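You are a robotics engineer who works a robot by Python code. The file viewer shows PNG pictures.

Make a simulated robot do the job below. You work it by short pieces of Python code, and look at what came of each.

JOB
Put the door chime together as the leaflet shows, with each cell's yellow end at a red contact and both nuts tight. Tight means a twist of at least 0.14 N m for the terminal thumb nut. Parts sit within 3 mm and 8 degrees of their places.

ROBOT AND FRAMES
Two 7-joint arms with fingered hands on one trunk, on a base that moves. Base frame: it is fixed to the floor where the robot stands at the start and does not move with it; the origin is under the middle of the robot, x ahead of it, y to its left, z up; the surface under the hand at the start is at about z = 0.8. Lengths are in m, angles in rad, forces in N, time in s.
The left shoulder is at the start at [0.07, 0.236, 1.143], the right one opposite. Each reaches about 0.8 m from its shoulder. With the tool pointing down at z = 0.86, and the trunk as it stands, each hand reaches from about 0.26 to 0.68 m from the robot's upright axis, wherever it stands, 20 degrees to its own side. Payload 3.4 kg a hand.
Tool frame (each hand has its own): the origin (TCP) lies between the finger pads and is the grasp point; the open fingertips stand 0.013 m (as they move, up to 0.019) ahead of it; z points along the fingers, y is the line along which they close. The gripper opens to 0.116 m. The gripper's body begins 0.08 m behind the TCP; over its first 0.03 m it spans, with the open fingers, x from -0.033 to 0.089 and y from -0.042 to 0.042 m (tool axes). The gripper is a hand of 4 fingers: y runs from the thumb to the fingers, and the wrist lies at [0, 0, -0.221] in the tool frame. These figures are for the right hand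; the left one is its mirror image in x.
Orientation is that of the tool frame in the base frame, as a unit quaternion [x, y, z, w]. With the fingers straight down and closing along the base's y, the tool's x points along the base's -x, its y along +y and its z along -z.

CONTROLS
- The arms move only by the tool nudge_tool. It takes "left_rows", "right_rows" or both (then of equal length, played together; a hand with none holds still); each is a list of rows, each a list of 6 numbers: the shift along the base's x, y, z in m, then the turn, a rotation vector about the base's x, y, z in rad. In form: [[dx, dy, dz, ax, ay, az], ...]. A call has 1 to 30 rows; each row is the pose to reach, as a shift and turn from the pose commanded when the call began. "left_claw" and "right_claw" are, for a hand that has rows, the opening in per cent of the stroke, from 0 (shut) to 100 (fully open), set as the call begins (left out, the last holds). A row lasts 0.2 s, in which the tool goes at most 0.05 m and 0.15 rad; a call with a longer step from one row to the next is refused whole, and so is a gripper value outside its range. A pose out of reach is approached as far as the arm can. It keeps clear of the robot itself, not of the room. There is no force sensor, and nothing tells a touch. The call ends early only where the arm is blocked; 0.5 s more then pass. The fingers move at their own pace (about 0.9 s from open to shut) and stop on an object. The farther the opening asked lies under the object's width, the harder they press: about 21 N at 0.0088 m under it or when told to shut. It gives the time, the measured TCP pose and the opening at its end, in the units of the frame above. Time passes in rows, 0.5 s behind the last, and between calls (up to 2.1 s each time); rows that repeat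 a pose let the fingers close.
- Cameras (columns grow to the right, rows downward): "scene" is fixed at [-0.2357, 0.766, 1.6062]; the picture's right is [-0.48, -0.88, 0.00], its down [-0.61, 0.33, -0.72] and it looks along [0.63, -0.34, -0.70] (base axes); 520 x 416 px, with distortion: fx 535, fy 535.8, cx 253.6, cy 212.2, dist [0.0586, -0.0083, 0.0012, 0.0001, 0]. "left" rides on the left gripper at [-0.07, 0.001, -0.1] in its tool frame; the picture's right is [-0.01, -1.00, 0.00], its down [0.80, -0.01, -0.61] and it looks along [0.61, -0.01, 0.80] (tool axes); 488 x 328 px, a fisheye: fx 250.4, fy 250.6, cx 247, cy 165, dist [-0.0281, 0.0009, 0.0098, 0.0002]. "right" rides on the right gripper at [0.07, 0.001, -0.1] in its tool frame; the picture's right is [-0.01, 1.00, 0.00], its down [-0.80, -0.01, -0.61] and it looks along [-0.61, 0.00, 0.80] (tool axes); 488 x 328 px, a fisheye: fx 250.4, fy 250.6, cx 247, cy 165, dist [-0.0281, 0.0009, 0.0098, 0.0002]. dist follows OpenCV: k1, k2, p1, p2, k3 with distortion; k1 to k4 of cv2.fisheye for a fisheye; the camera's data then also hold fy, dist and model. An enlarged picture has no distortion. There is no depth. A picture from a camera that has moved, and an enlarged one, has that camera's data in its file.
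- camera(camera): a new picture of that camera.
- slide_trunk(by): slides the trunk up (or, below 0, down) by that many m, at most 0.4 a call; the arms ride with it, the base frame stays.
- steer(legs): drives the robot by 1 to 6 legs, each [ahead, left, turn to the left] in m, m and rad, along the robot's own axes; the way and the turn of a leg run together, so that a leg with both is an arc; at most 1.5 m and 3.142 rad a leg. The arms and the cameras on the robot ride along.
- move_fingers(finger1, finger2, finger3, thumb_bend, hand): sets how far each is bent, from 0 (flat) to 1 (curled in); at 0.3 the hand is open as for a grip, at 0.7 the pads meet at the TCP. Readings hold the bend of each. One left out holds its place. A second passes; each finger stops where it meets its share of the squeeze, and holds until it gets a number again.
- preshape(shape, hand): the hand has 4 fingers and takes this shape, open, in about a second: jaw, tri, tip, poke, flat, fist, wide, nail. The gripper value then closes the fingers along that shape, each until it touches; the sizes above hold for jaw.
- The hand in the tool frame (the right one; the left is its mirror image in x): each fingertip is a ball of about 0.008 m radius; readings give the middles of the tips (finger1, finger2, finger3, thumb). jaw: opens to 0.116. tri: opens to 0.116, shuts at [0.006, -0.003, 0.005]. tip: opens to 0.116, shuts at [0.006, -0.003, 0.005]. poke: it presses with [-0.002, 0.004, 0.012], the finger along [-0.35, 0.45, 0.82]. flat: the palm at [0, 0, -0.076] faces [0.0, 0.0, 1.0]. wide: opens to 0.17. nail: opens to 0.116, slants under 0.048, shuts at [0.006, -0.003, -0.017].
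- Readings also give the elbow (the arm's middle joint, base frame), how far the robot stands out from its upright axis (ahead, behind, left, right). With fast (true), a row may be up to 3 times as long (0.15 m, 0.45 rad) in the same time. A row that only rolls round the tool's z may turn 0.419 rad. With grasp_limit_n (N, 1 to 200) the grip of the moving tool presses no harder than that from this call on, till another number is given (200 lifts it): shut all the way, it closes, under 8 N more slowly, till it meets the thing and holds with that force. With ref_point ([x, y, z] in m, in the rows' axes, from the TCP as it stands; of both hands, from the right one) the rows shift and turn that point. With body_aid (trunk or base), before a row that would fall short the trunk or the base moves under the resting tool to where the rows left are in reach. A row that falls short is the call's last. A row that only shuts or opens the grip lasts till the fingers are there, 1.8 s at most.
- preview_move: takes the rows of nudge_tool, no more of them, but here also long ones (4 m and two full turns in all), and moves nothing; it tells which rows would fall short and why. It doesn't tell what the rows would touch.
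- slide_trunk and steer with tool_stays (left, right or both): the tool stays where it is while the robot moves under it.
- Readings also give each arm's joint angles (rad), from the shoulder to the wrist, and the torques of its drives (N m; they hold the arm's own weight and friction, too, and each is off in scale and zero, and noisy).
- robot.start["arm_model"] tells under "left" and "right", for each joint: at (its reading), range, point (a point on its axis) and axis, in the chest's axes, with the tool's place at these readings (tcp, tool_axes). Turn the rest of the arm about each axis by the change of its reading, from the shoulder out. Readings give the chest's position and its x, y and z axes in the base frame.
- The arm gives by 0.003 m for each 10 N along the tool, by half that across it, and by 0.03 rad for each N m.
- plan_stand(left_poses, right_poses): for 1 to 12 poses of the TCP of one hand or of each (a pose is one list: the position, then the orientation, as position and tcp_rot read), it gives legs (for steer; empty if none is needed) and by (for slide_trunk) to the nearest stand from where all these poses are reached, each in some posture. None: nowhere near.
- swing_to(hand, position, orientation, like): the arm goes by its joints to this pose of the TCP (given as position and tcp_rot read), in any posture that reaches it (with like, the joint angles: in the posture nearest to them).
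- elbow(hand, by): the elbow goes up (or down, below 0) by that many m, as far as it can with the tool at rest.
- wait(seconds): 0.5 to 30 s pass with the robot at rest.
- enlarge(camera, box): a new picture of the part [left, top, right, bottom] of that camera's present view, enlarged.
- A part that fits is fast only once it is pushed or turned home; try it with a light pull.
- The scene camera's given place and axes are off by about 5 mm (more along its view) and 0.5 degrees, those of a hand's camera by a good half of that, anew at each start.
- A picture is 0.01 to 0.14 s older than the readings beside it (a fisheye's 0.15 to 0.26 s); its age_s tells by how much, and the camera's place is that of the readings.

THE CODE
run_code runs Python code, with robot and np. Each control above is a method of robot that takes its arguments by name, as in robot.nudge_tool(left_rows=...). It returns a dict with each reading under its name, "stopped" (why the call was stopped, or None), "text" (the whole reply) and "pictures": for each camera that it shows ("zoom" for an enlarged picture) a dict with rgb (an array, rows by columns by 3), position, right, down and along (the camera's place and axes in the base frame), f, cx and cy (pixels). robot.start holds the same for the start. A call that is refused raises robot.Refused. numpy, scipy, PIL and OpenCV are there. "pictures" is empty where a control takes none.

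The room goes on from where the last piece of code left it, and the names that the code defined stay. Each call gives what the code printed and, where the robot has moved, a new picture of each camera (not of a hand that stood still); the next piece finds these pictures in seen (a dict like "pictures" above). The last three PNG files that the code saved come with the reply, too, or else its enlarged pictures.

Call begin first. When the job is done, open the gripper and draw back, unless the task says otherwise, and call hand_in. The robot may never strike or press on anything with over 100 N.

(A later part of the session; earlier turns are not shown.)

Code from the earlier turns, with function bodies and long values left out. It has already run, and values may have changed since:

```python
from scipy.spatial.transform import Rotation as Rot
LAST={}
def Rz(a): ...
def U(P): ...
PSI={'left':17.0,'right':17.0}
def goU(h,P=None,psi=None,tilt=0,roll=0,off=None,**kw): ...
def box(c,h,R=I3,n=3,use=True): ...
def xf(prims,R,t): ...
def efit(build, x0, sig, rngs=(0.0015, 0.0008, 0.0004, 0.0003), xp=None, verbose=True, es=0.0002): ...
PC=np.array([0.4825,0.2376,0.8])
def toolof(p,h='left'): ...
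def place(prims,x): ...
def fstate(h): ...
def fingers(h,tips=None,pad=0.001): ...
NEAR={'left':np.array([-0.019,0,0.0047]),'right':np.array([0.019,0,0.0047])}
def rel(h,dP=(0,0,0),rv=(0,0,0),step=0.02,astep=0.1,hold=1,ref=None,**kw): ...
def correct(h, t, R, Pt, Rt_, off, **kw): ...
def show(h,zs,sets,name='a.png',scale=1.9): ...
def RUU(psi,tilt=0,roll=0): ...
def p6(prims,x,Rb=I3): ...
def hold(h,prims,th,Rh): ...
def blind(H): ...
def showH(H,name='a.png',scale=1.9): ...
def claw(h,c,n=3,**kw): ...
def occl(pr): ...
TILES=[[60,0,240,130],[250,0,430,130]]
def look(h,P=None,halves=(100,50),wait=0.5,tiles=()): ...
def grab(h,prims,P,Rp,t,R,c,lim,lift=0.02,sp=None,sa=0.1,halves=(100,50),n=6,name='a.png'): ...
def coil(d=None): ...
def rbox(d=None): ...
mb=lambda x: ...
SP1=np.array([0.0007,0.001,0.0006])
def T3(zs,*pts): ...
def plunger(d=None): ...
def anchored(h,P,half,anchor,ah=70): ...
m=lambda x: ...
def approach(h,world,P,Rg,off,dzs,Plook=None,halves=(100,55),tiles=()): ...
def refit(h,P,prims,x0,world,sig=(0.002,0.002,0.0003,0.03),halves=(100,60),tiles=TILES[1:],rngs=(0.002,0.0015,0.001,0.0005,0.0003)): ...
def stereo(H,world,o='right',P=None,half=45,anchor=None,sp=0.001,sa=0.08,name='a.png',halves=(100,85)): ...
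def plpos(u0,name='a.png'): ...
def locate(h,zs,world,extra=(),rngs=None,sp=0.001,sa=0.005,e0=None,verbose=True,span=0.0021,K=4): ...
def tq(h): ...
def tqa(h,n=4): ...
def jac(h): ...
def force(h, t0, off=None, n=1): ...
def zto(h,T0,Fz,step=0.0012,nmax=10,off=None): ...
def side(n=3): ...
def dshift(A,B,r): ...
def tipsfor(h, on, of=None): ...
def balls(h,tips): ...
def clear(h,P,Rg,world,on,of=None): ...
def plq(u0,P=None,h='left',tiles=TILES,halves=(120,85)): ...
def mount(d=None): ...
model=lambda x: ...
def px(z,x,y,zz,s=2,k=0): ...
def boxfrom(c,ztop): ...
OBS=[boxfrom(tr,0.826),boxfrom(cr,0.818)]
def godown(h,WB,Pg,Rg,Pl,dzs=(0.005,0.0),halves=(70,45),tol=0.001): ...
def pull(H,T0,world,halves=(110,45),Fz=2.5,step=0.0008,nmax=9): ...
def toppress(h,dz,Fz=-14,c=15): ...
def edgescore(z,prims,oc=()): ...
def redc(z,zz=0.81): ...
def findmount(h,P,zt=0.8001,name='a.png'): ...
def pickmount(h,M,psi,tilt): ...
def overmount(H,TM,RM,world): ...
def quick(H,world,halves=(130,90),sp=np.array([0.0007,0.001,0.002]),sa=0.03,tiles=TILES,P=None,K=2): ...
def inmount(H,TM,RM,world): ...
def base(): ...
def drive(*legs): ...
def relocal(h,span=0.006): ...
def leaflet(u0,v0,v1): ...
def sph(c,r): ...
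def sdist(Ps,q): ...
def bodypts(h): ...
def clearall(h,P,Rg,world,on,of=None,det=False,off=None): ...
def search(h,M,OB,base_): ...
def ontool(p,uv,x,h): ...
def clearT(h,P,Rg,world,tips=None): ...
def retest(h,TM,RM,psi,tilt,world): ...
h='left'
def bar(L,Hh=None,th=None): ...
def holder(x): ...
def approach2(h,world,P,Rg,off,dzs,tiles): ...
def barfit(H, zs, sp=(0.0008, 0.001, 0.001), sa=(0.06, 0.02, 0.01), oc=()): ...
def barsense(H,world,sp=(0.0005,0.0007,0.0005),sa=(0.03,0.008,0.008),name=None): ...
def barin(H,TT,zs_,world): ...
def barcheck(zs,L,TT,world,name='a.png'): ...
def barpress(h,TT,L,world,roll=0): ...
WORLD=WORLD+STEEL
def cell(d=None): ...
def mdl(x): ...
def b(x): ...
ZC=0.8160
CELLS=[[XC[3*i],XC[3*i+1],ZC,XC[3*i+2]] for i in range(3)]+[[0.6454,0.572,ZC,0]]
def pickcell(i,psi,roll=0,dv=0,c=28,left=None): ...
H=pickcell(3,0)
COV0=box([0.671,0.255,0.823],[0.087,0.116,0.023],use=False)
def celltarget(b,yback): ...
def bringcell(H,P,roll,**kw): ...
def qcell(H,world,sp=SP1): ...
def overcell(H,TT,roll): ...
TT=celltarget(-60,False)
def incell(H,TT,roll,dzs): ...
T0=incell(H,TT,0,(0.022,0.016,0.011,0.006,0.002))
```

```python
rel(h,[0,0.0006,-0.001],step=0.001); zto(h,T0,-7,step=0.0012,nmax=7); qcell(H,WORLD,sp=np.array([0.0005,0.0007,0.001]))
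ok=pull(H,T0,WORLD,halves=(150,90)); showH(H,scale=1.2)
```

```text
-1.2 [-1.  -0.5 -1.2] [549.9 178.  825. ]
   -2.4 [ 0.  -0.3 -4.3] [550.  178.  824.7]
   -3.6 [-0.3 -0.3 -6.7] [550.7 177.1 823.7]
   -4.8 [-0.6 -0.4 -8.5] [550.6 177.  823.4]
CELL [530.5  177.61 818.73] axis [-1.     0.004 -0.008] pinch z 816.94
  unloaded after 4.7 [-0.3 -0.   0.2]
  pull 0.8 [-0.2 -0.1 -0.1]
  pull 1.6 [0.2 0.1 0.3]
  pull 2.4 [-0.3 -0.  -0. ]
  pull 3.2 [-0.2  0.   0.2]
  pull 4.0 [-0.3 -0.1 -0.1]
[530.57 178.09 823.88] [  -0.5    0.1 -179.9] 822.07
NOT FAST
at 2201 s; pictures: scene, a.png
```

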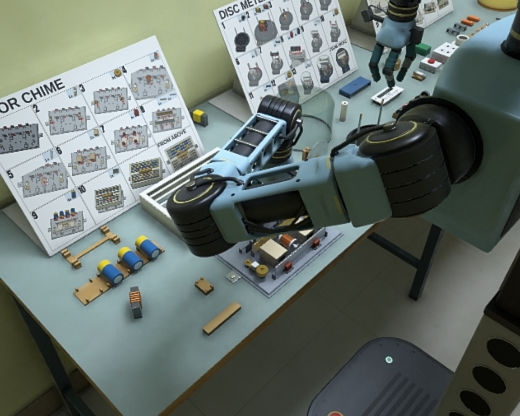

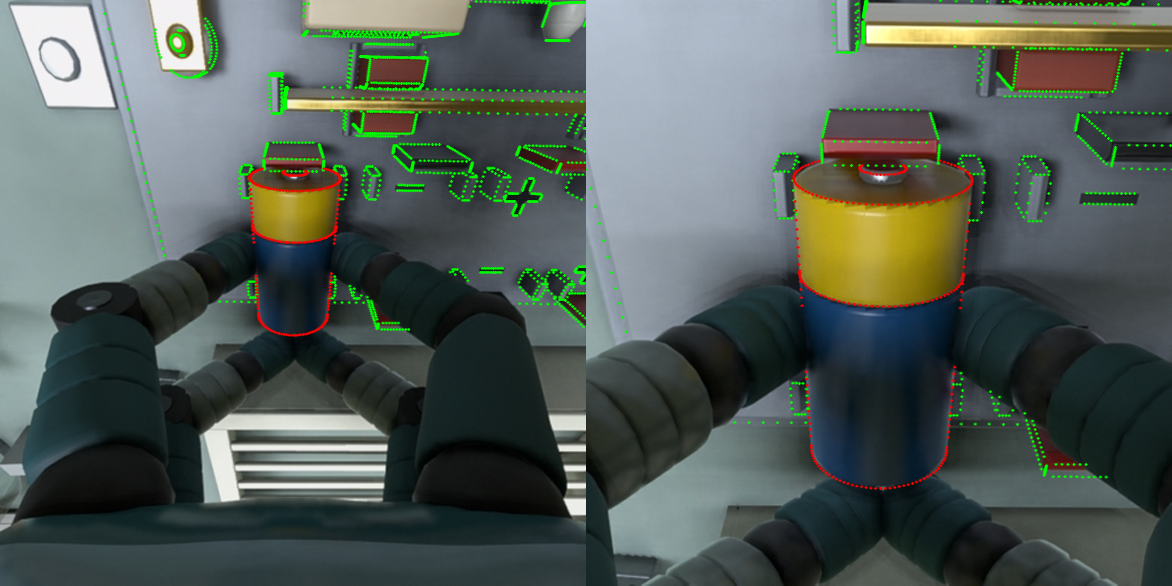

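```python
zto(h,T0,-3,step=0.001,nmax=4)
def gap(h):
    tp=np.array(LAST[h+'_fingertips']); return round((tp[0,1]-tp[3,1]-0.016)*1000,1)
claw(h,27,6); print('gap',gap(h)); assert gap(h)>27
rel(h,[0,0,0.028],step=0.005); claw(h,0,6,grasp_limit_n=15); Tp=tqa(h,3)
rel(h,[0,0,-0.003],step=0.003); zto(h,Tp,-22,step=0.002,nmax=10); rel(h,[0,0,0.016],step=0.004); claw(h,28,5); print('gap',gap(h))
CM=xf(cell(),Rz(180),TT+[0,0,-0.0003]); Pg=TT+[0.001,0,-0.0007]
zs,t,R=approach(h,WORLD+CM,Pg,RUU(180,3),NEAR[h],[0.008,0,None],halves=(150,),tiles=TILES)
claw(h,12,6); T0=tqa(h); H=hold(h,cell(),R.T@(TT-t),R.T@Rz(180)); qcell(H,WORLD); up=0
for i in range(4):
    rel(h,[0,0,0.0008],step=0.001); up+=0.0008; F=force(h,T0,n=3); print(F)
    if F[2]>3.2: break
qcell(H,WORLD); showH(H,scale=1.2)
```

```text
-1.0 [-0.9 -0.5 -1.3] [550.6 178.4 823.1]
   -2.0 [ 0.  -0.6 -4.2] [550.5 178.2 822.9]
gap 31.8
   -2.0 [-0.2 -0.3 -0.8] [551.2 177.6 845.8]
   -4.0 [-1.4 -0.9 -5.1] [549.8 180.  846. ]
   -6.0 [ -2.2  -2.1 -10.7] [549.7 179.8 845.8]
   -8.0 [ -2.3  -2.9 -15.8] [549.8 179.7 845.7]
   -10.0 [ -1.1  -3.1 -21.2] [549.9 179.7 845.5]
   -12.0 [ -0.6  -3.1 -26.8] [550.3 178.3 845.3]
gap 31.2
  cam shift mm [ 0.7 -0.9  1.2] deg [-0.32  0.1   0.15] sd [0.03 0.04 0.07] score/pt 6.86 n 1508
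  move mm [  0.36  -0.85 -19.17] deg [-0.27 -1.31 -0.58]
  move mm [ 0.33  0.01 -8.65] deg [ 0.22 -0.06 -0.06]
AT [-0.23  0.2  -0.06] [ 0.3 -0.3  0.1]
CELL [530.35 176.63 818.51] axis [-1.    -0.006 -0.008] pinch z 817.82
[-0.4 -1.3 -1.1]
[-0.1 -1.2 -0.3]
[0.  0.2 0.4]
[ 0.2  0.1 -0. ]
CELL [530.71 176.61 820.93] axis [-1.     0.003 -0.018] pinch z 819.95
at 2234 s; pictures: scene, a.png
```

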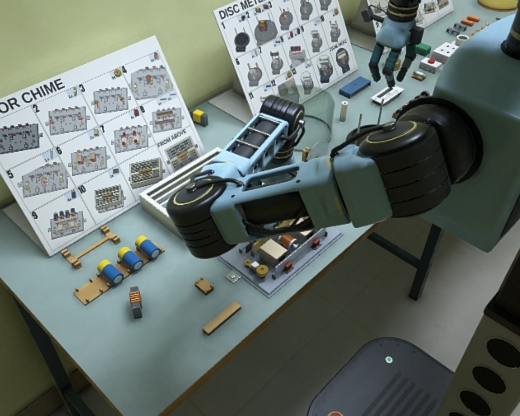

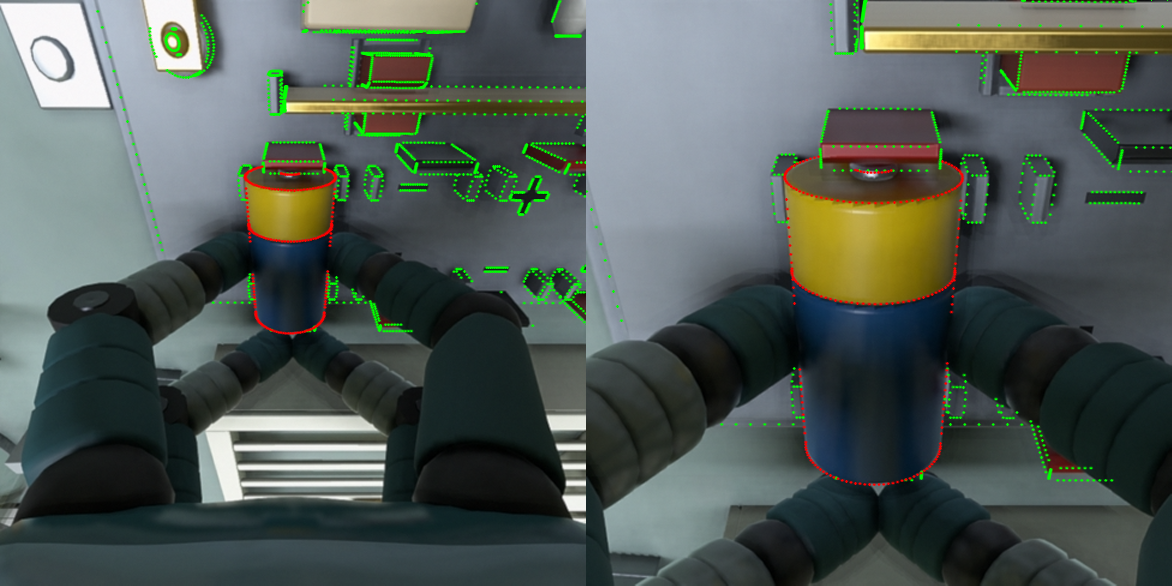

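```python
rel(h,[0,0.0009,-0.002],step=0.001); zto(h,T0,-2.5,step=0.0008,nmax=4)
claw(h,27,6); print('gap',gap(h)); assert gap(h)>27
rel(h,[0,0,0.04],step=0.005)
def cellcheck(TT,yback,name='a.png'):
    zs=look(h,TT,(150,70),tiles=TILES); Rp=Rz(0 if yback else 180); zs,t,R=locate(h,zs,WORLD+occl(xf(cell(),Rp,TT)),verbose=False,sa=0.007,K=2); zs=zs[2:]; oc=xf(fingers(h),R,t)+occl(WORLD)
    x,sd=efit(lambda x:[(z,p6(cell(),x,Rp),oc) for z in zs],np.r_[TT,0,0,0],[0.001,0.001,0.001,0.001,0.02,0.03],verbose=False)
    print('CELL off',((x[:3]-TT)*1000).round(2),np.degrees(x[3:]).round(1)); pr=p6(cell(),x,Rp); show(h,zs,[(WORLD,(0,255,0)),(pr,(255,0,0))],name,1.2); return pr
CP={}; CP[-60]=cellcheck(TT,False,'c.png'); WORLD=WORLD+CP[-60]
rel(h,[0,0,0.07],step=0.02); goU(h,[0.55,0.40,0.93],180,3,off=NEAR[h],step=0.025); goU(h,[0.64,0.52,0.90],180,3,off=NEAR[h],step=0.025)
C=CELLS[2]; oth=place(cell(),CELLS[1])[:1]+[box([0.6455,0.505,0.8015],[0.02,0.092,0.0016])]
for ro in (-8,0,8): print(ro,clearall(h,np.array(C[:3])+[0.001,0.001,-0.0007],RUU(180,3,ro),oth,0.0315,det=True))
```

```text
-0.8 [ 0.1 -0.  -0.6] [552.4 178.7 824.6]
   -1.6 [ 0.6  0.2 -1.5] [550.1 178.6 824.5]
   -2.4 [ 0.4  0.4 -3.9] [550.3 178.6 824.2]
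gap 31.7
CELL off [-0.33 -0.4   0.47] [ 0.  -1.   0.2]
  go err mm [-0.   1.4 -4.3] deg [-0.3  0.1 -0.1]
-8 [(1.6, 0), (9.7, 0), (14.0, 1), (0.9, 1), (76.6, 0)]
0 [(-1.7, 0), (7.9, 0), (15.6, 1), (4.2, 1), (70.0, 0)]
8 [(-5.7, 0), (6.2, 0), (17.6, 1), (7.5, 1), (63.4, 0)]
at 2249 s; pictures: scene, left, c.png
```

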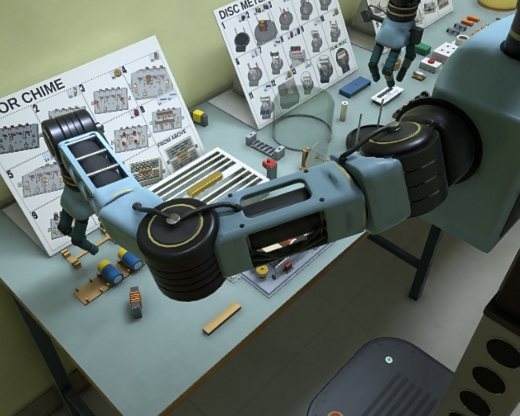

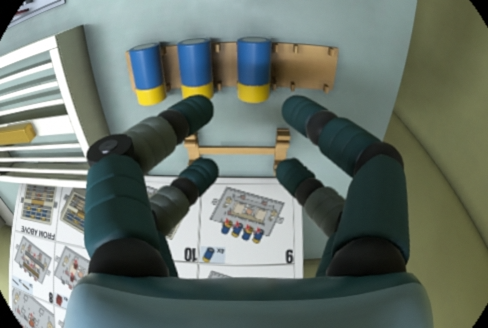

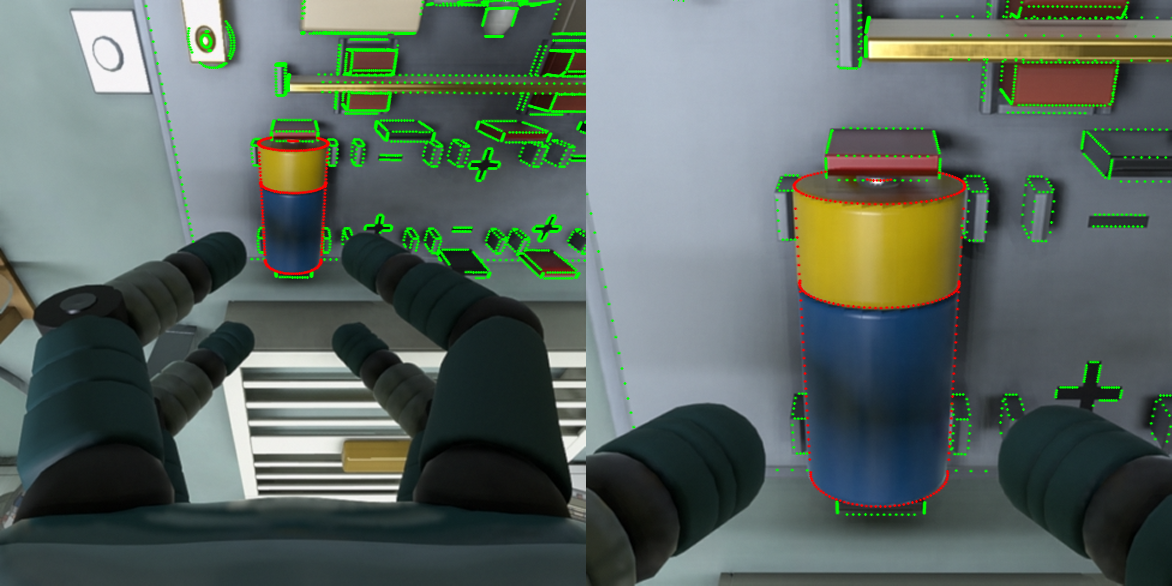

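```python
H=pickcell(2,180,roll=-7,dv=0.0008,c=27)
TT=celltarget(-20,True)
for dz in (0.001,0.002,0.003,0.004):
    for ro in (-13,-16,-19): print(dz,ro,clearall(h,TT+[0.001,0.0003,dz-0.0007],RUU(180,3,ro),WORLD+[COV0],0.0278,det=True)[:4])
overcell(H,TT,-16)
```

```text
[(1.1, 2), (9.5, 2), (14.2, 4), (1.3, 4), (69.6, 6)]
w 0.0309 [0.59, 0.59, 0.59, 0.59] [[-19.2, 23.7, 4.6], [19.3, 23.0, 4.8], [19.1, -23.0, 3.4], [-19.0, -24.0, 5.7]]
  cam shift mm [ 1.1  0.  -1. ] deg [ 0.04 -0.1   0.14] sd [0.17 0.11 0.19] score/pt 7.53 n 368
  move mm [  0.93   1.45 -21.12] deg [-0.39  0.39 -0.27]
  move mm [ -1.22  -0.34 -11.2 ] deg [ 0.23 -0.33  0.23]
  move mm [ -0.61   0.2  -11.7 ] deg [-0.34 -0.04 -0.3 ]
  move mm [ 0.33 -1.17 -6.25] deg [0.24 0.21 0.23]
AT [-0.03 -0.75  0.76] [0.2 0.2 0.2]
  cam shift mm [-0.4 -0.6 -0.7] deg [-0.07 -0.01  0.12] sd [0.06 0.06 0.18] score/pt 7.60 n 263
  move mm [ 0.13  0.93 -0.51] deg [-0.25 -0.21 -0.27]
AT [-0.21  0.01  0.35] [-0.2 -0.  -0.2]
expect [-19.7631   0.8589   4.4119]
w 0.0202 [0.63, 0.72, 0.72, 0.62] [[-19.3, 18.7, 4.1], [18.9, 5.4, 0.6], [18.7, -6.3, 0.4], [-17.7, -17.0, 3.6]]
w 0.0202 [0.63, 0.72, 0.72, 0.62] [[-19.3, 18.7, 4.1], [18.9, 5.4, 0.6], [18.7, -6.3, 0.4], [-17.7, -17.0, 3.6]]
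  in hand mm [-19.74   0.6    4.38] slid [ 0.02 -0.16 -0.03] turned deg [-0.  -0.1  0.2] sd [2.9 0.2 0.2]
rpy [ 0.0673  0.0509 -0.1978]
0.001 -13 [(-1.0, 348), (5.2, 136), (0.3, 96), (0.3, 0)]
0.001 -16 [(-0.3, 348), (5.9, 136), (0.2, 96), (-0.8, 0)]
0.001 -19 [(0.3, 348), (6.5, 136), (-0.0, 96), (-1.9, 0)]
0.002 -13 [(-0.7, 348), (5.5, 136), (0.4, 96), (1.3, 0)]
0.002 -16 [(-0.0, 348), (6.1, 136), (0.2, 96), (0.2, 0)]
0.002 -19 [(0.7, 348), (6.8, 136), (0.1, 96), (-0.9, 0)]
0.003 -13 [(-0.3, 348), (5.8, 136), (0.5, 96), (2.3, 0)]
0.003 -16 [(0.3, 348), (6.5, 136), (0.4, 96), (1.2, 0)]
0.003 -19 [(1.1, 348), (7.0, 136), (0.3, 96), (0.1, 0)]
0.004 -13 [(0.0, 348), (6.1, 136), (0.7, 96), (3.3, 0)]
0.004 -16 [(0.7, 348), (6.7, 136), (0.5, 96), (2.2, 0)]
0.004 -19 [(1.5, 348), (7.2, 136), (0.3, 96), (1.1, 0)]
[1.051, 1.021, -1.21, 2.161, -1.751, 1.37, 2.635]
  move mm [  0.78  -0.15 -44.68] deg [ 0.11 -0.25  0.55]
CELL [529.92 218.41 863.63] axis [ 1.    -0.007  0.008] pinch z 862.97
  move mm [ -0.42  -0.81 -17.43] deg [0.03 0.45 0.38]
CELL [529.08 218.67 846.8 ] axis [1.    0.003 0.004] pinch z 845.83
at 2272 s; pictures: scene, left, b.png, a.png
```

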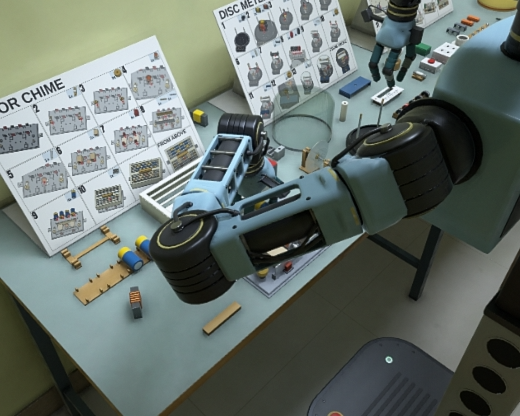

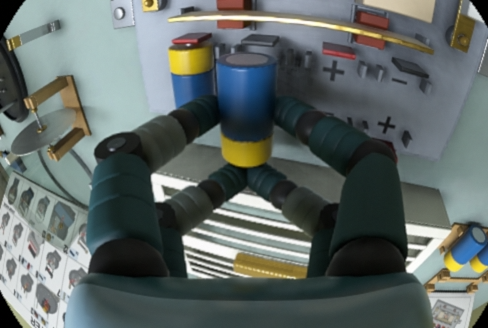

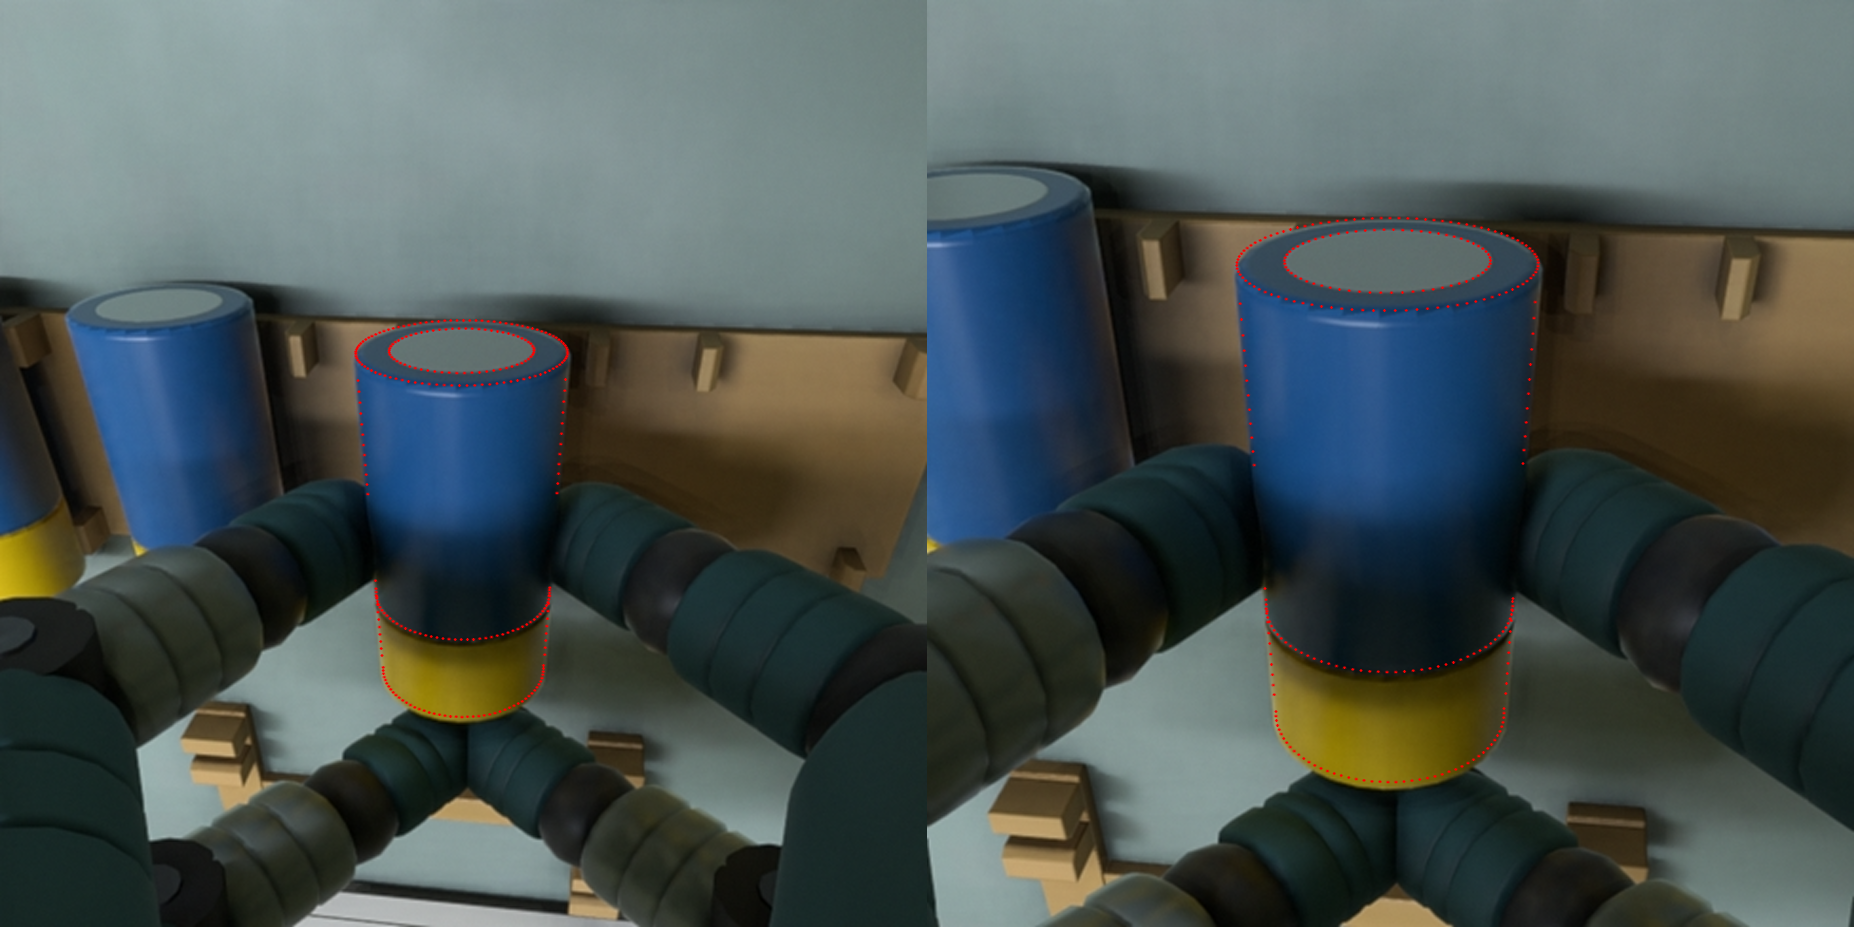

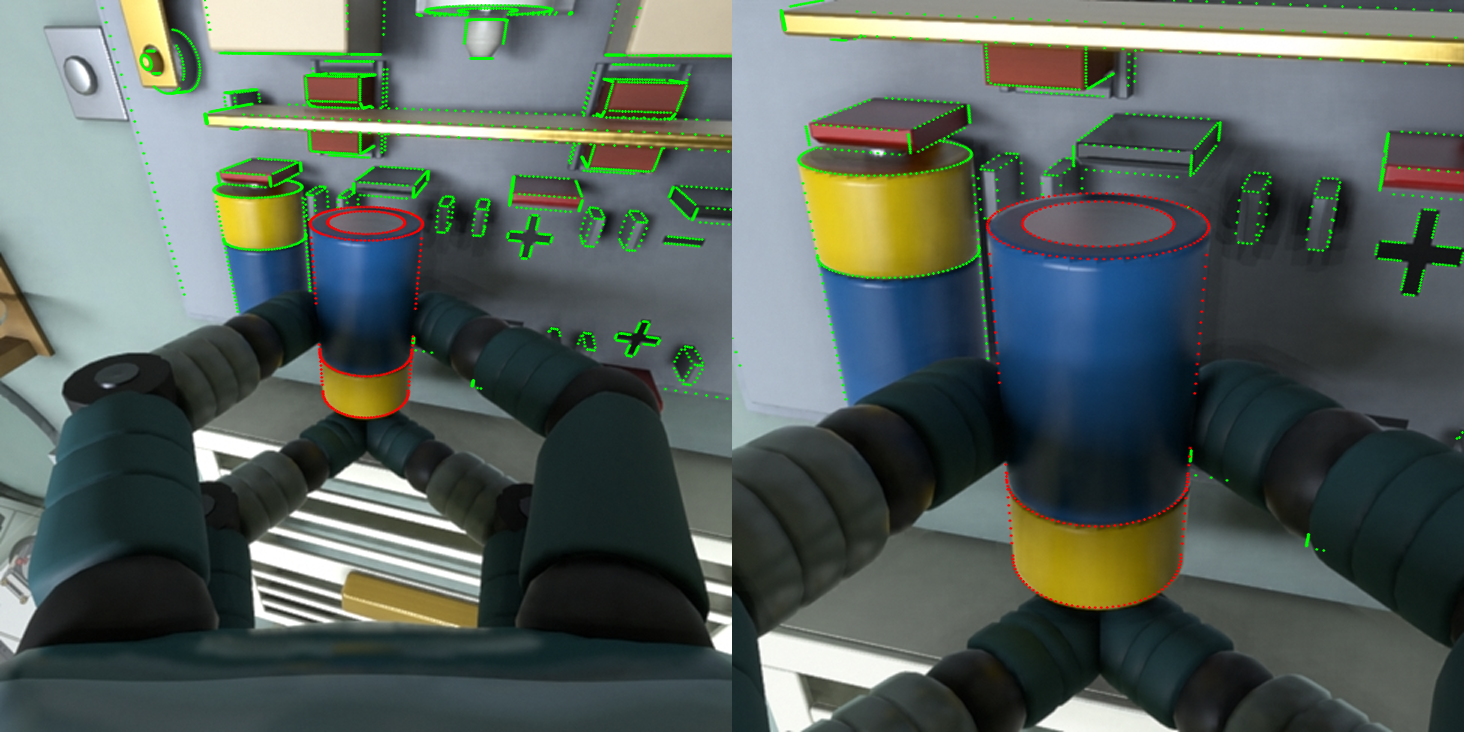

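```python
def relcell(TT,yback,roll,name='c.png'):
    claw(h,24,6); g=gap(h); print('gap',g)
    if g<26.2: claw(h,27,6); print('gap',gap(h))
    assert gap(h)>26
    d=-RUU(180,3,roll)[:,2]; rel(h,d*0.008+[0,0.0006,0],step=0.002); claw(h,28,4); rel(h,d*0.035,step=0.005); return cellcheck(TT,yback,name)
T0=incell(H,TT,-16,(0.022,0.016,0.011,0.006,0.003))
if abs(H.P[2]-TT[2]-0.003)<0.0015 and abs(H.Rp[2,0])<0.04:
    CP[-20]=relcell(TT,True,-16); WORLD=WORLD+CP[-20]
```

```text
[-0.2  0.1  0.2]
CELL [529.4  216.64 840.58] axis [1.    0.003 0.006] pinch z 839.58
[-0.2 -0.   0. ]
CELL [529.19 217.47 835.24] axis [1.    0.011 0.005] pinch z 834.01
[-0.1  0.1  0.5]
CELL [529.96 217.66 829.92] axis [1.    0.01  0.001] pinch z 828.7
[ 0.3  0.  -0. ]
CELL [529.82 218.16 825.03] axis [1.    0.012 0.002] pinch z 824.18
[-0.2  0.2  0.3]
CELL [529.94 217.05 821.74] axis [1.    0.015 0.022] pinch z 821.16
gap 29.4
CELL off [ 0.17  0.7  -0.49] [ 0.  -0.5  0.8]
at 2293 s; pictures: scene, left, a.png, c.png
```

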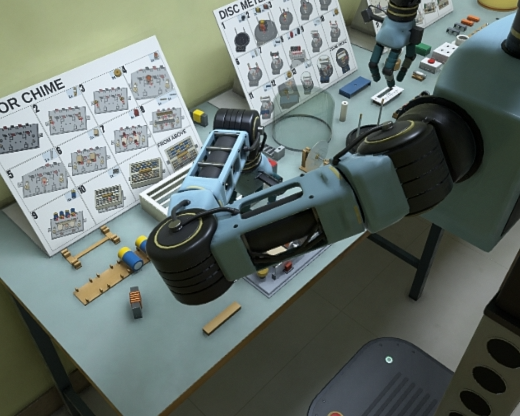

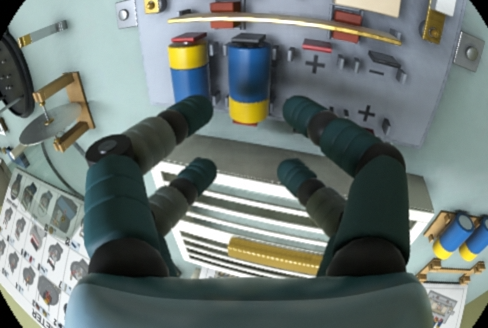

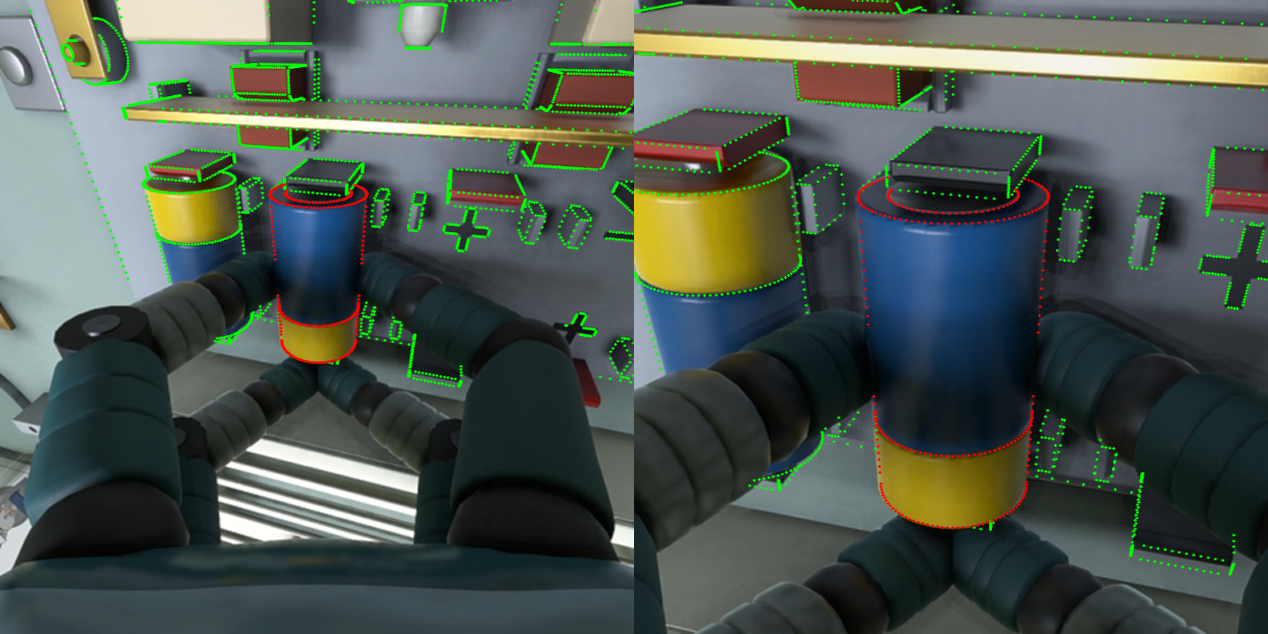

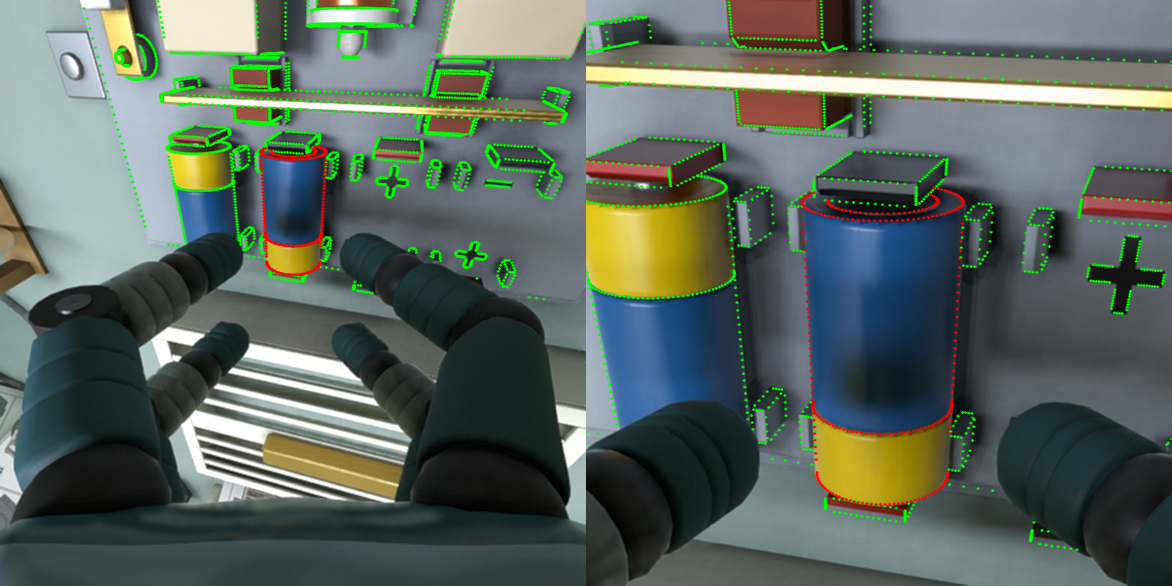

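```python
rel(h,[0,0,0.06],step=0.02); goU(h,[0.54,0.38,0.93],90,3,off=NEAR[h],step=0.025); goU(h,[0.645,0.48,0.90],0,3,off=NEAR[h],step=0.025)
zs=look(h,[0.645,0.46,ZC],(100,70)); W2=sum([place(cell(),c) for c in CELLS[:2]],[]); zs,t,R=locate(h,zs,W2,K=3); show(h,zs,[(W2,(0,255,0))],scale=1.2)
C=CELLS[1]; oth=place(cell(),CELLS[0])[:1]+[box([0.6455,0.505,0.8015],[0.02,0.092,0.0016])]
for ro in (-8,6,9,12):
    for dz in (-0.0007,0.0): print(ro,dz,clearall(h,np.array(C[:3])+[-0.001,0.001,dz],RUU(0,3,ro),oth,0.029,det=True)[:4])
```

```text
cam shift mm [-0.7  0.1  0.5] deg [0.02 0.06 0.01] sd [0.19 0.34 0.2 ] score/pt 7.53 n 292
-8 -0.0007 [(7.3, 1), (17.7, 1), (5.5, 0), (-8.1, 0)]
-8 0.0 [(8.0, 1), (18.1, 1), (5.7, 0), (-7.7, 0)]
6 -0.0007 [(1.9, 1), (14.6, 1), (7.7, 0), (-2.2, 0)]
6 0.0 [(2.6, 1), (14.9, 1), (7.9, 0), (-1.9, 0)]
9 -0.0007 [(0.7, 1), (14.0, 1), (8.2, 0), (-1.2, 0)]
9 0.0 [(1.4, 1), (14.4, 1), (8.4, 0), (-0.8, 0)]
12 -0.0007 [(-0.5, 1), (13.5, 1), (8.7, 0), (-0.3, 0)]
12 0.0 [(0.2, 1), (13.9, 1), (8.8, 0), (-0.0, 0)]
at 2302 s; pictures: scene, left, a.png
```

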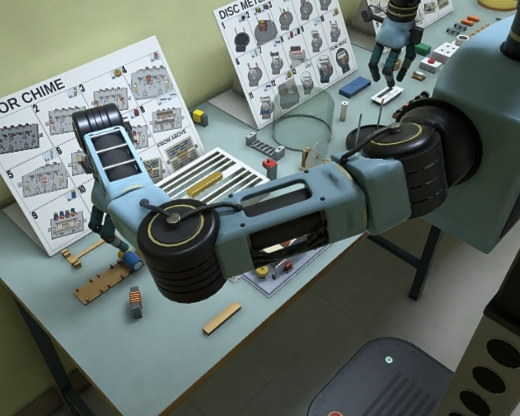

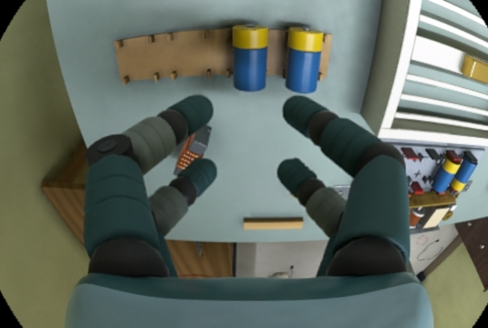

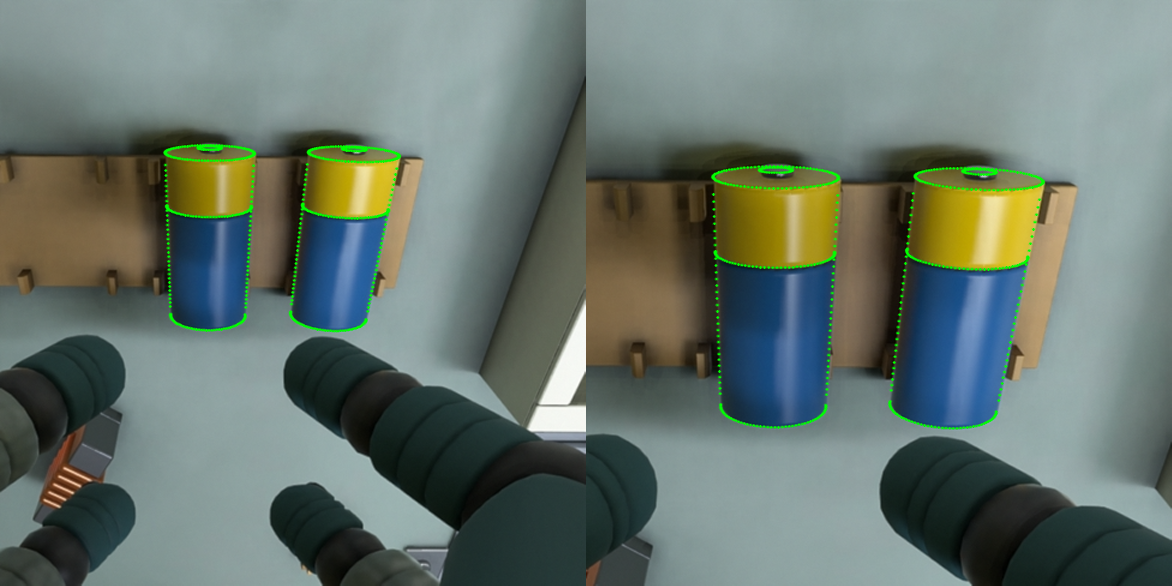

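```python
CELLS[1][2]+=0.0003
H=pickcell(1,0,roll=9,dv=0.001,c=25,left=[1])
TT=celltarget(20,False); overcell(H,TT,-16)
```

```text
[(1.0, 0), (14.2, 0), (18.1, 0), (8.0, 0), (71.1, 2)]
w 0.0285 [0.6, 0.6, 0.6, 0.6] [[-18.3, 22.3, 5.2], [18.7, 23.4, 5.5], [19.2, -23.6, 4.8], [-19.1, -22.9, 5.3]]
  cam shift mm [ 0.1 -0.6 -0.3] deg [-0.05  0.04  0.11] sd [0.17 0.29 0.25] score/pt 7.82 n 146
  move mm [  0.75   0.66 -19.04] deg [-0.25  0.15 -0.23]
  move mm [ -0.3    0.8  -13.18] deg [ 0.08 -0.23  0.34]
  move mm [  0.29  -0.12 -10.51] deg [-0.2   0.01 -0.11]
  move mm [ 0.43 -0.23 -7.76] deg [ 0.22  0.27 -0.09]
AT [-0.16  0.33  1.05] [0.3 0.  0.2]
  cam shift mm [-0.6  1.2 -0.6] deg [0.02 0.13 0.06] sd [0.08 0.11 0.19] score/pt 7.55 n 148
  move mm [ 0.2  -0.26 -1.32] deg [-0.3  -0.   -0.18]
AT [-0.05 -0.17  0.82] [ 0.2  0.2 -0.3]
expect [-20.0622  -0.8114   4.8907]
w 0.0188 [0.63, 0.72, 0.72, 0.63] [[-18.3, 19.0, 3.4], [18.7, 5.5, 0.2], [18.9, -6.2, 0.3], [-18.8, -17.1, 4.5]]
w 0.018 [0.62, 0.72, 0.72, 0.63] [[-18.3, 19.0, 3.4], [18.9, 5.7, 0.7], [19.1, -5.8, 1.1], [-18.8, -17.1, 4.5]]
  in hand mm [-19.3    1.35   4.85] slid [ 0.77  1.03 -0.06] turned deg [0.  0.5 0.2] sd [2.9 0.2 0.2]
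rpy [-0.2812  0.7695 -0.2994]
[1.04, 1.143, -1.192, 2.159, -1.689, 1.342, 2.525]
  move mm [  1.06   0.85 -46.23] deg [-0.14  0.2   1.03]
CELL [530.09 258.36 864.46] axis [-1.     0.003 -0.026] pinch z 863.7
  move mm [  0.61  -0.76 -18.26] deg [0.4  1.49 0.16]
CELL [529.92 256.49 845.51] axis [-1.     0.001  0.009] pinch z 844.51
at 2330 s; pictures: scene, left, b.png, a.png
```

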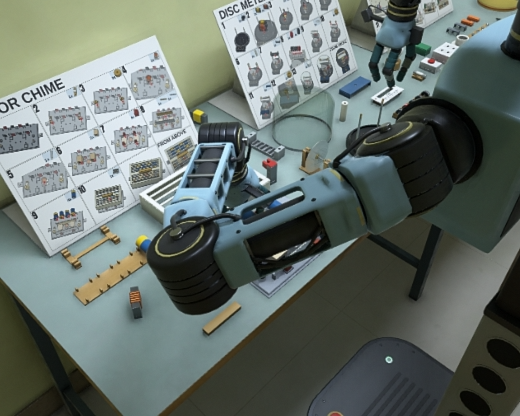

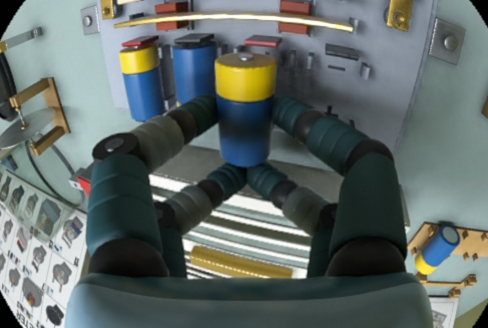

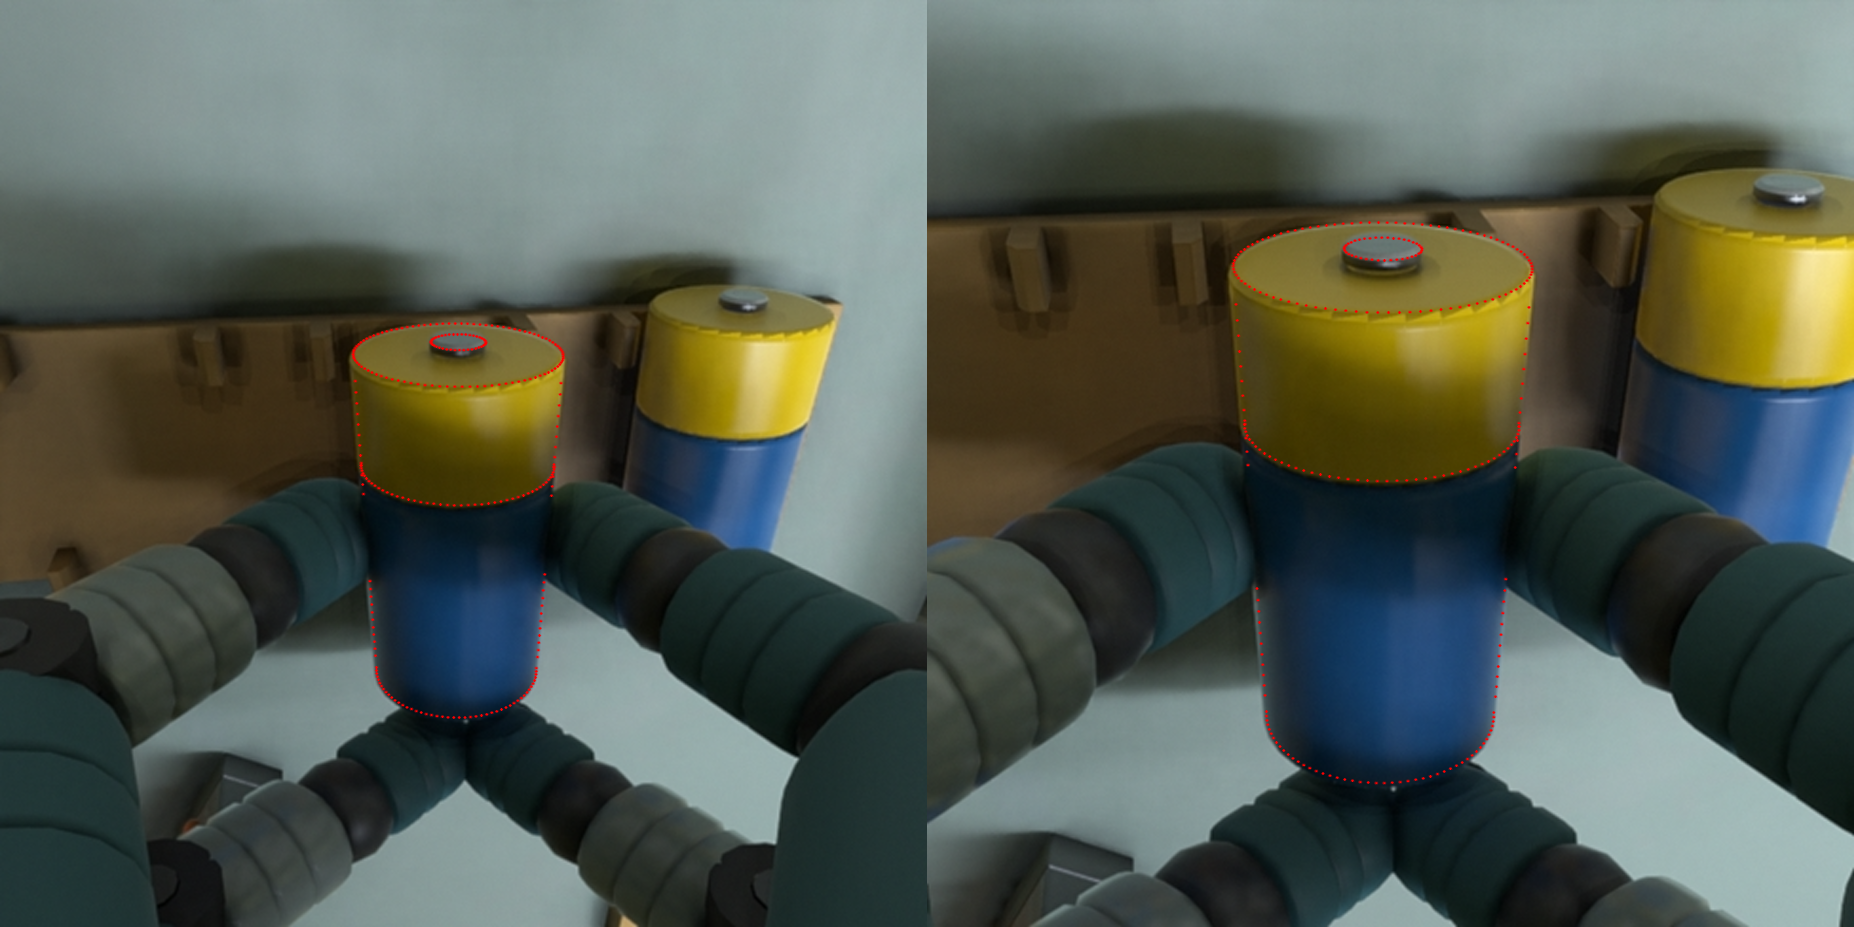

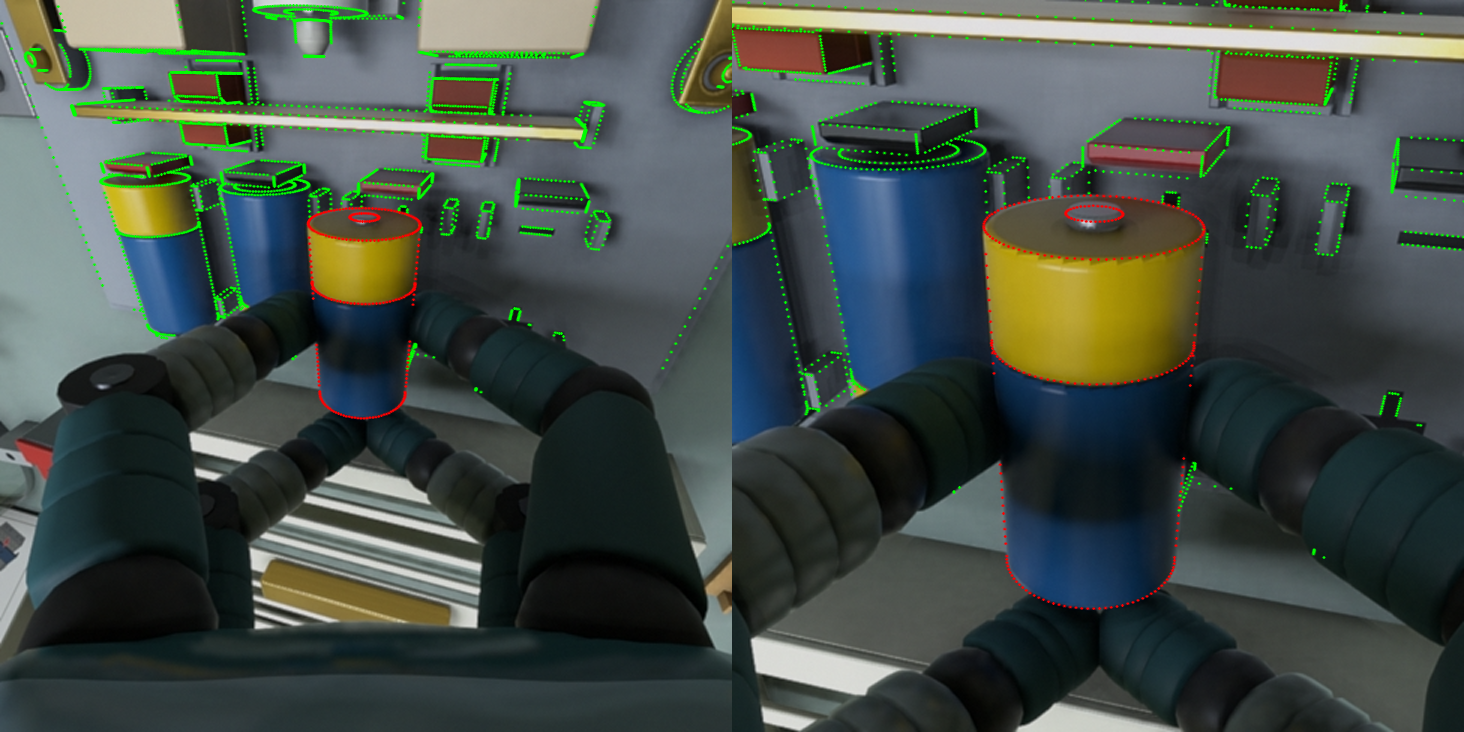

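```python
T0=incell(H,TT,-16,(0.022,0.016,0.011,0.006,0.003))
assert abs(H.P[2]-TT[2]-0.003)<0.0016 and abs(H.Rp[2,0])<0.04
CP[20]=relcell(TT,False,-16); WORLD=WORLD+CP[20]
rel(h,[0,0,0.06],step=0.02); goU(h,[0.56,0.39,0.93],180,3,off=NEAR[h],step=0.025); goU(h,[0.64,0.437,0.89],180,3,-5,off=NEAR[h],step=0.02)
zs=look(h,CELLS[0][:3],(100,70)); t,R=toolof(zs[0],h); oc=xf(fingers(h),R,t); res=[]
for dv in (-0.004,-0.002,0,0.002):
    x,sd=efit(lambda x:[(z,place(cell(),x),oc) for z in zs],np.array(CELLS[0])+[0,dv,0,0],[0.001,0.002,0.0005,0.02],rngs=(0.002,0.001,0.0005,0.0003),verbose=False); res.append((edgescore(zs[1],place(cell(),x),oc),x))
res.sort(key=lambda r:-r[0]); print(res[0],CELLS[0]); CELLS[0]=list(res[0][1]); show(h,zs,[(place(cell(),CELLS[0]),(255,0,0))],'b.png',scale=1.2)
for ro in (0,-5): print(clearall(h,np.array(CELLS[0][:3])+[0.001,0,-0.0007],RUU(180,3,ro),[COV0,box([0.6455,0.505,0.8015],[0.02,0.092,0.0016])],0.0325,det=True))
```

```text
[-0.1 -0.1  0.3]
CELL [530.57 257.43 841.92] axis [-1.     0.001  0.005] pinch z 840.87
[0.  0.  0.5]
CELL [530.99 257.96 834.62] axis [-1.    -0.011  0.007] pinch z 833.67
[-0.1 -0.   0.3]
CELL [531.17 257.69 830.36] axis [-1.    -0.008  0.013] pinch z 829.26
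[ 1.1 -0.1 -0.1]
CELL [531.18 257.96 825.52] axis [-1.    -0.009  0.003] pinch z 824.46
[-0.1  0.   0.5]
CELL [529.59 257.12 821.63] axis [-1.    -0.004  0.02 ] pinch z 820.46
gap 30.2
CELL off [-0.53  0.41  0.59] [ 0.  -0.1  0.1]
  go err mm [ 4.2  0.2 -0.8] deg [-0.3  0.2  0.3]
(np.float64(7.73693381319557), array([0.6455, 0.4338, 0.816 , 0.0084])) [np.float64(0.6452856071840131), np.float64(0.43559284315062236), 0.816, np.float64(-0.0020461415360071514)]
[(4.7, 1), (9.1, 0), (15.7, 1), (4.2, 1), (55.1, 0)]
[(6.7, 1), (14.0, 0), (14.6, 1), (2.1, 1), (61.3, 0)]
at 2357 s; pictures: scene, left, a.png, c.png, b.png
```

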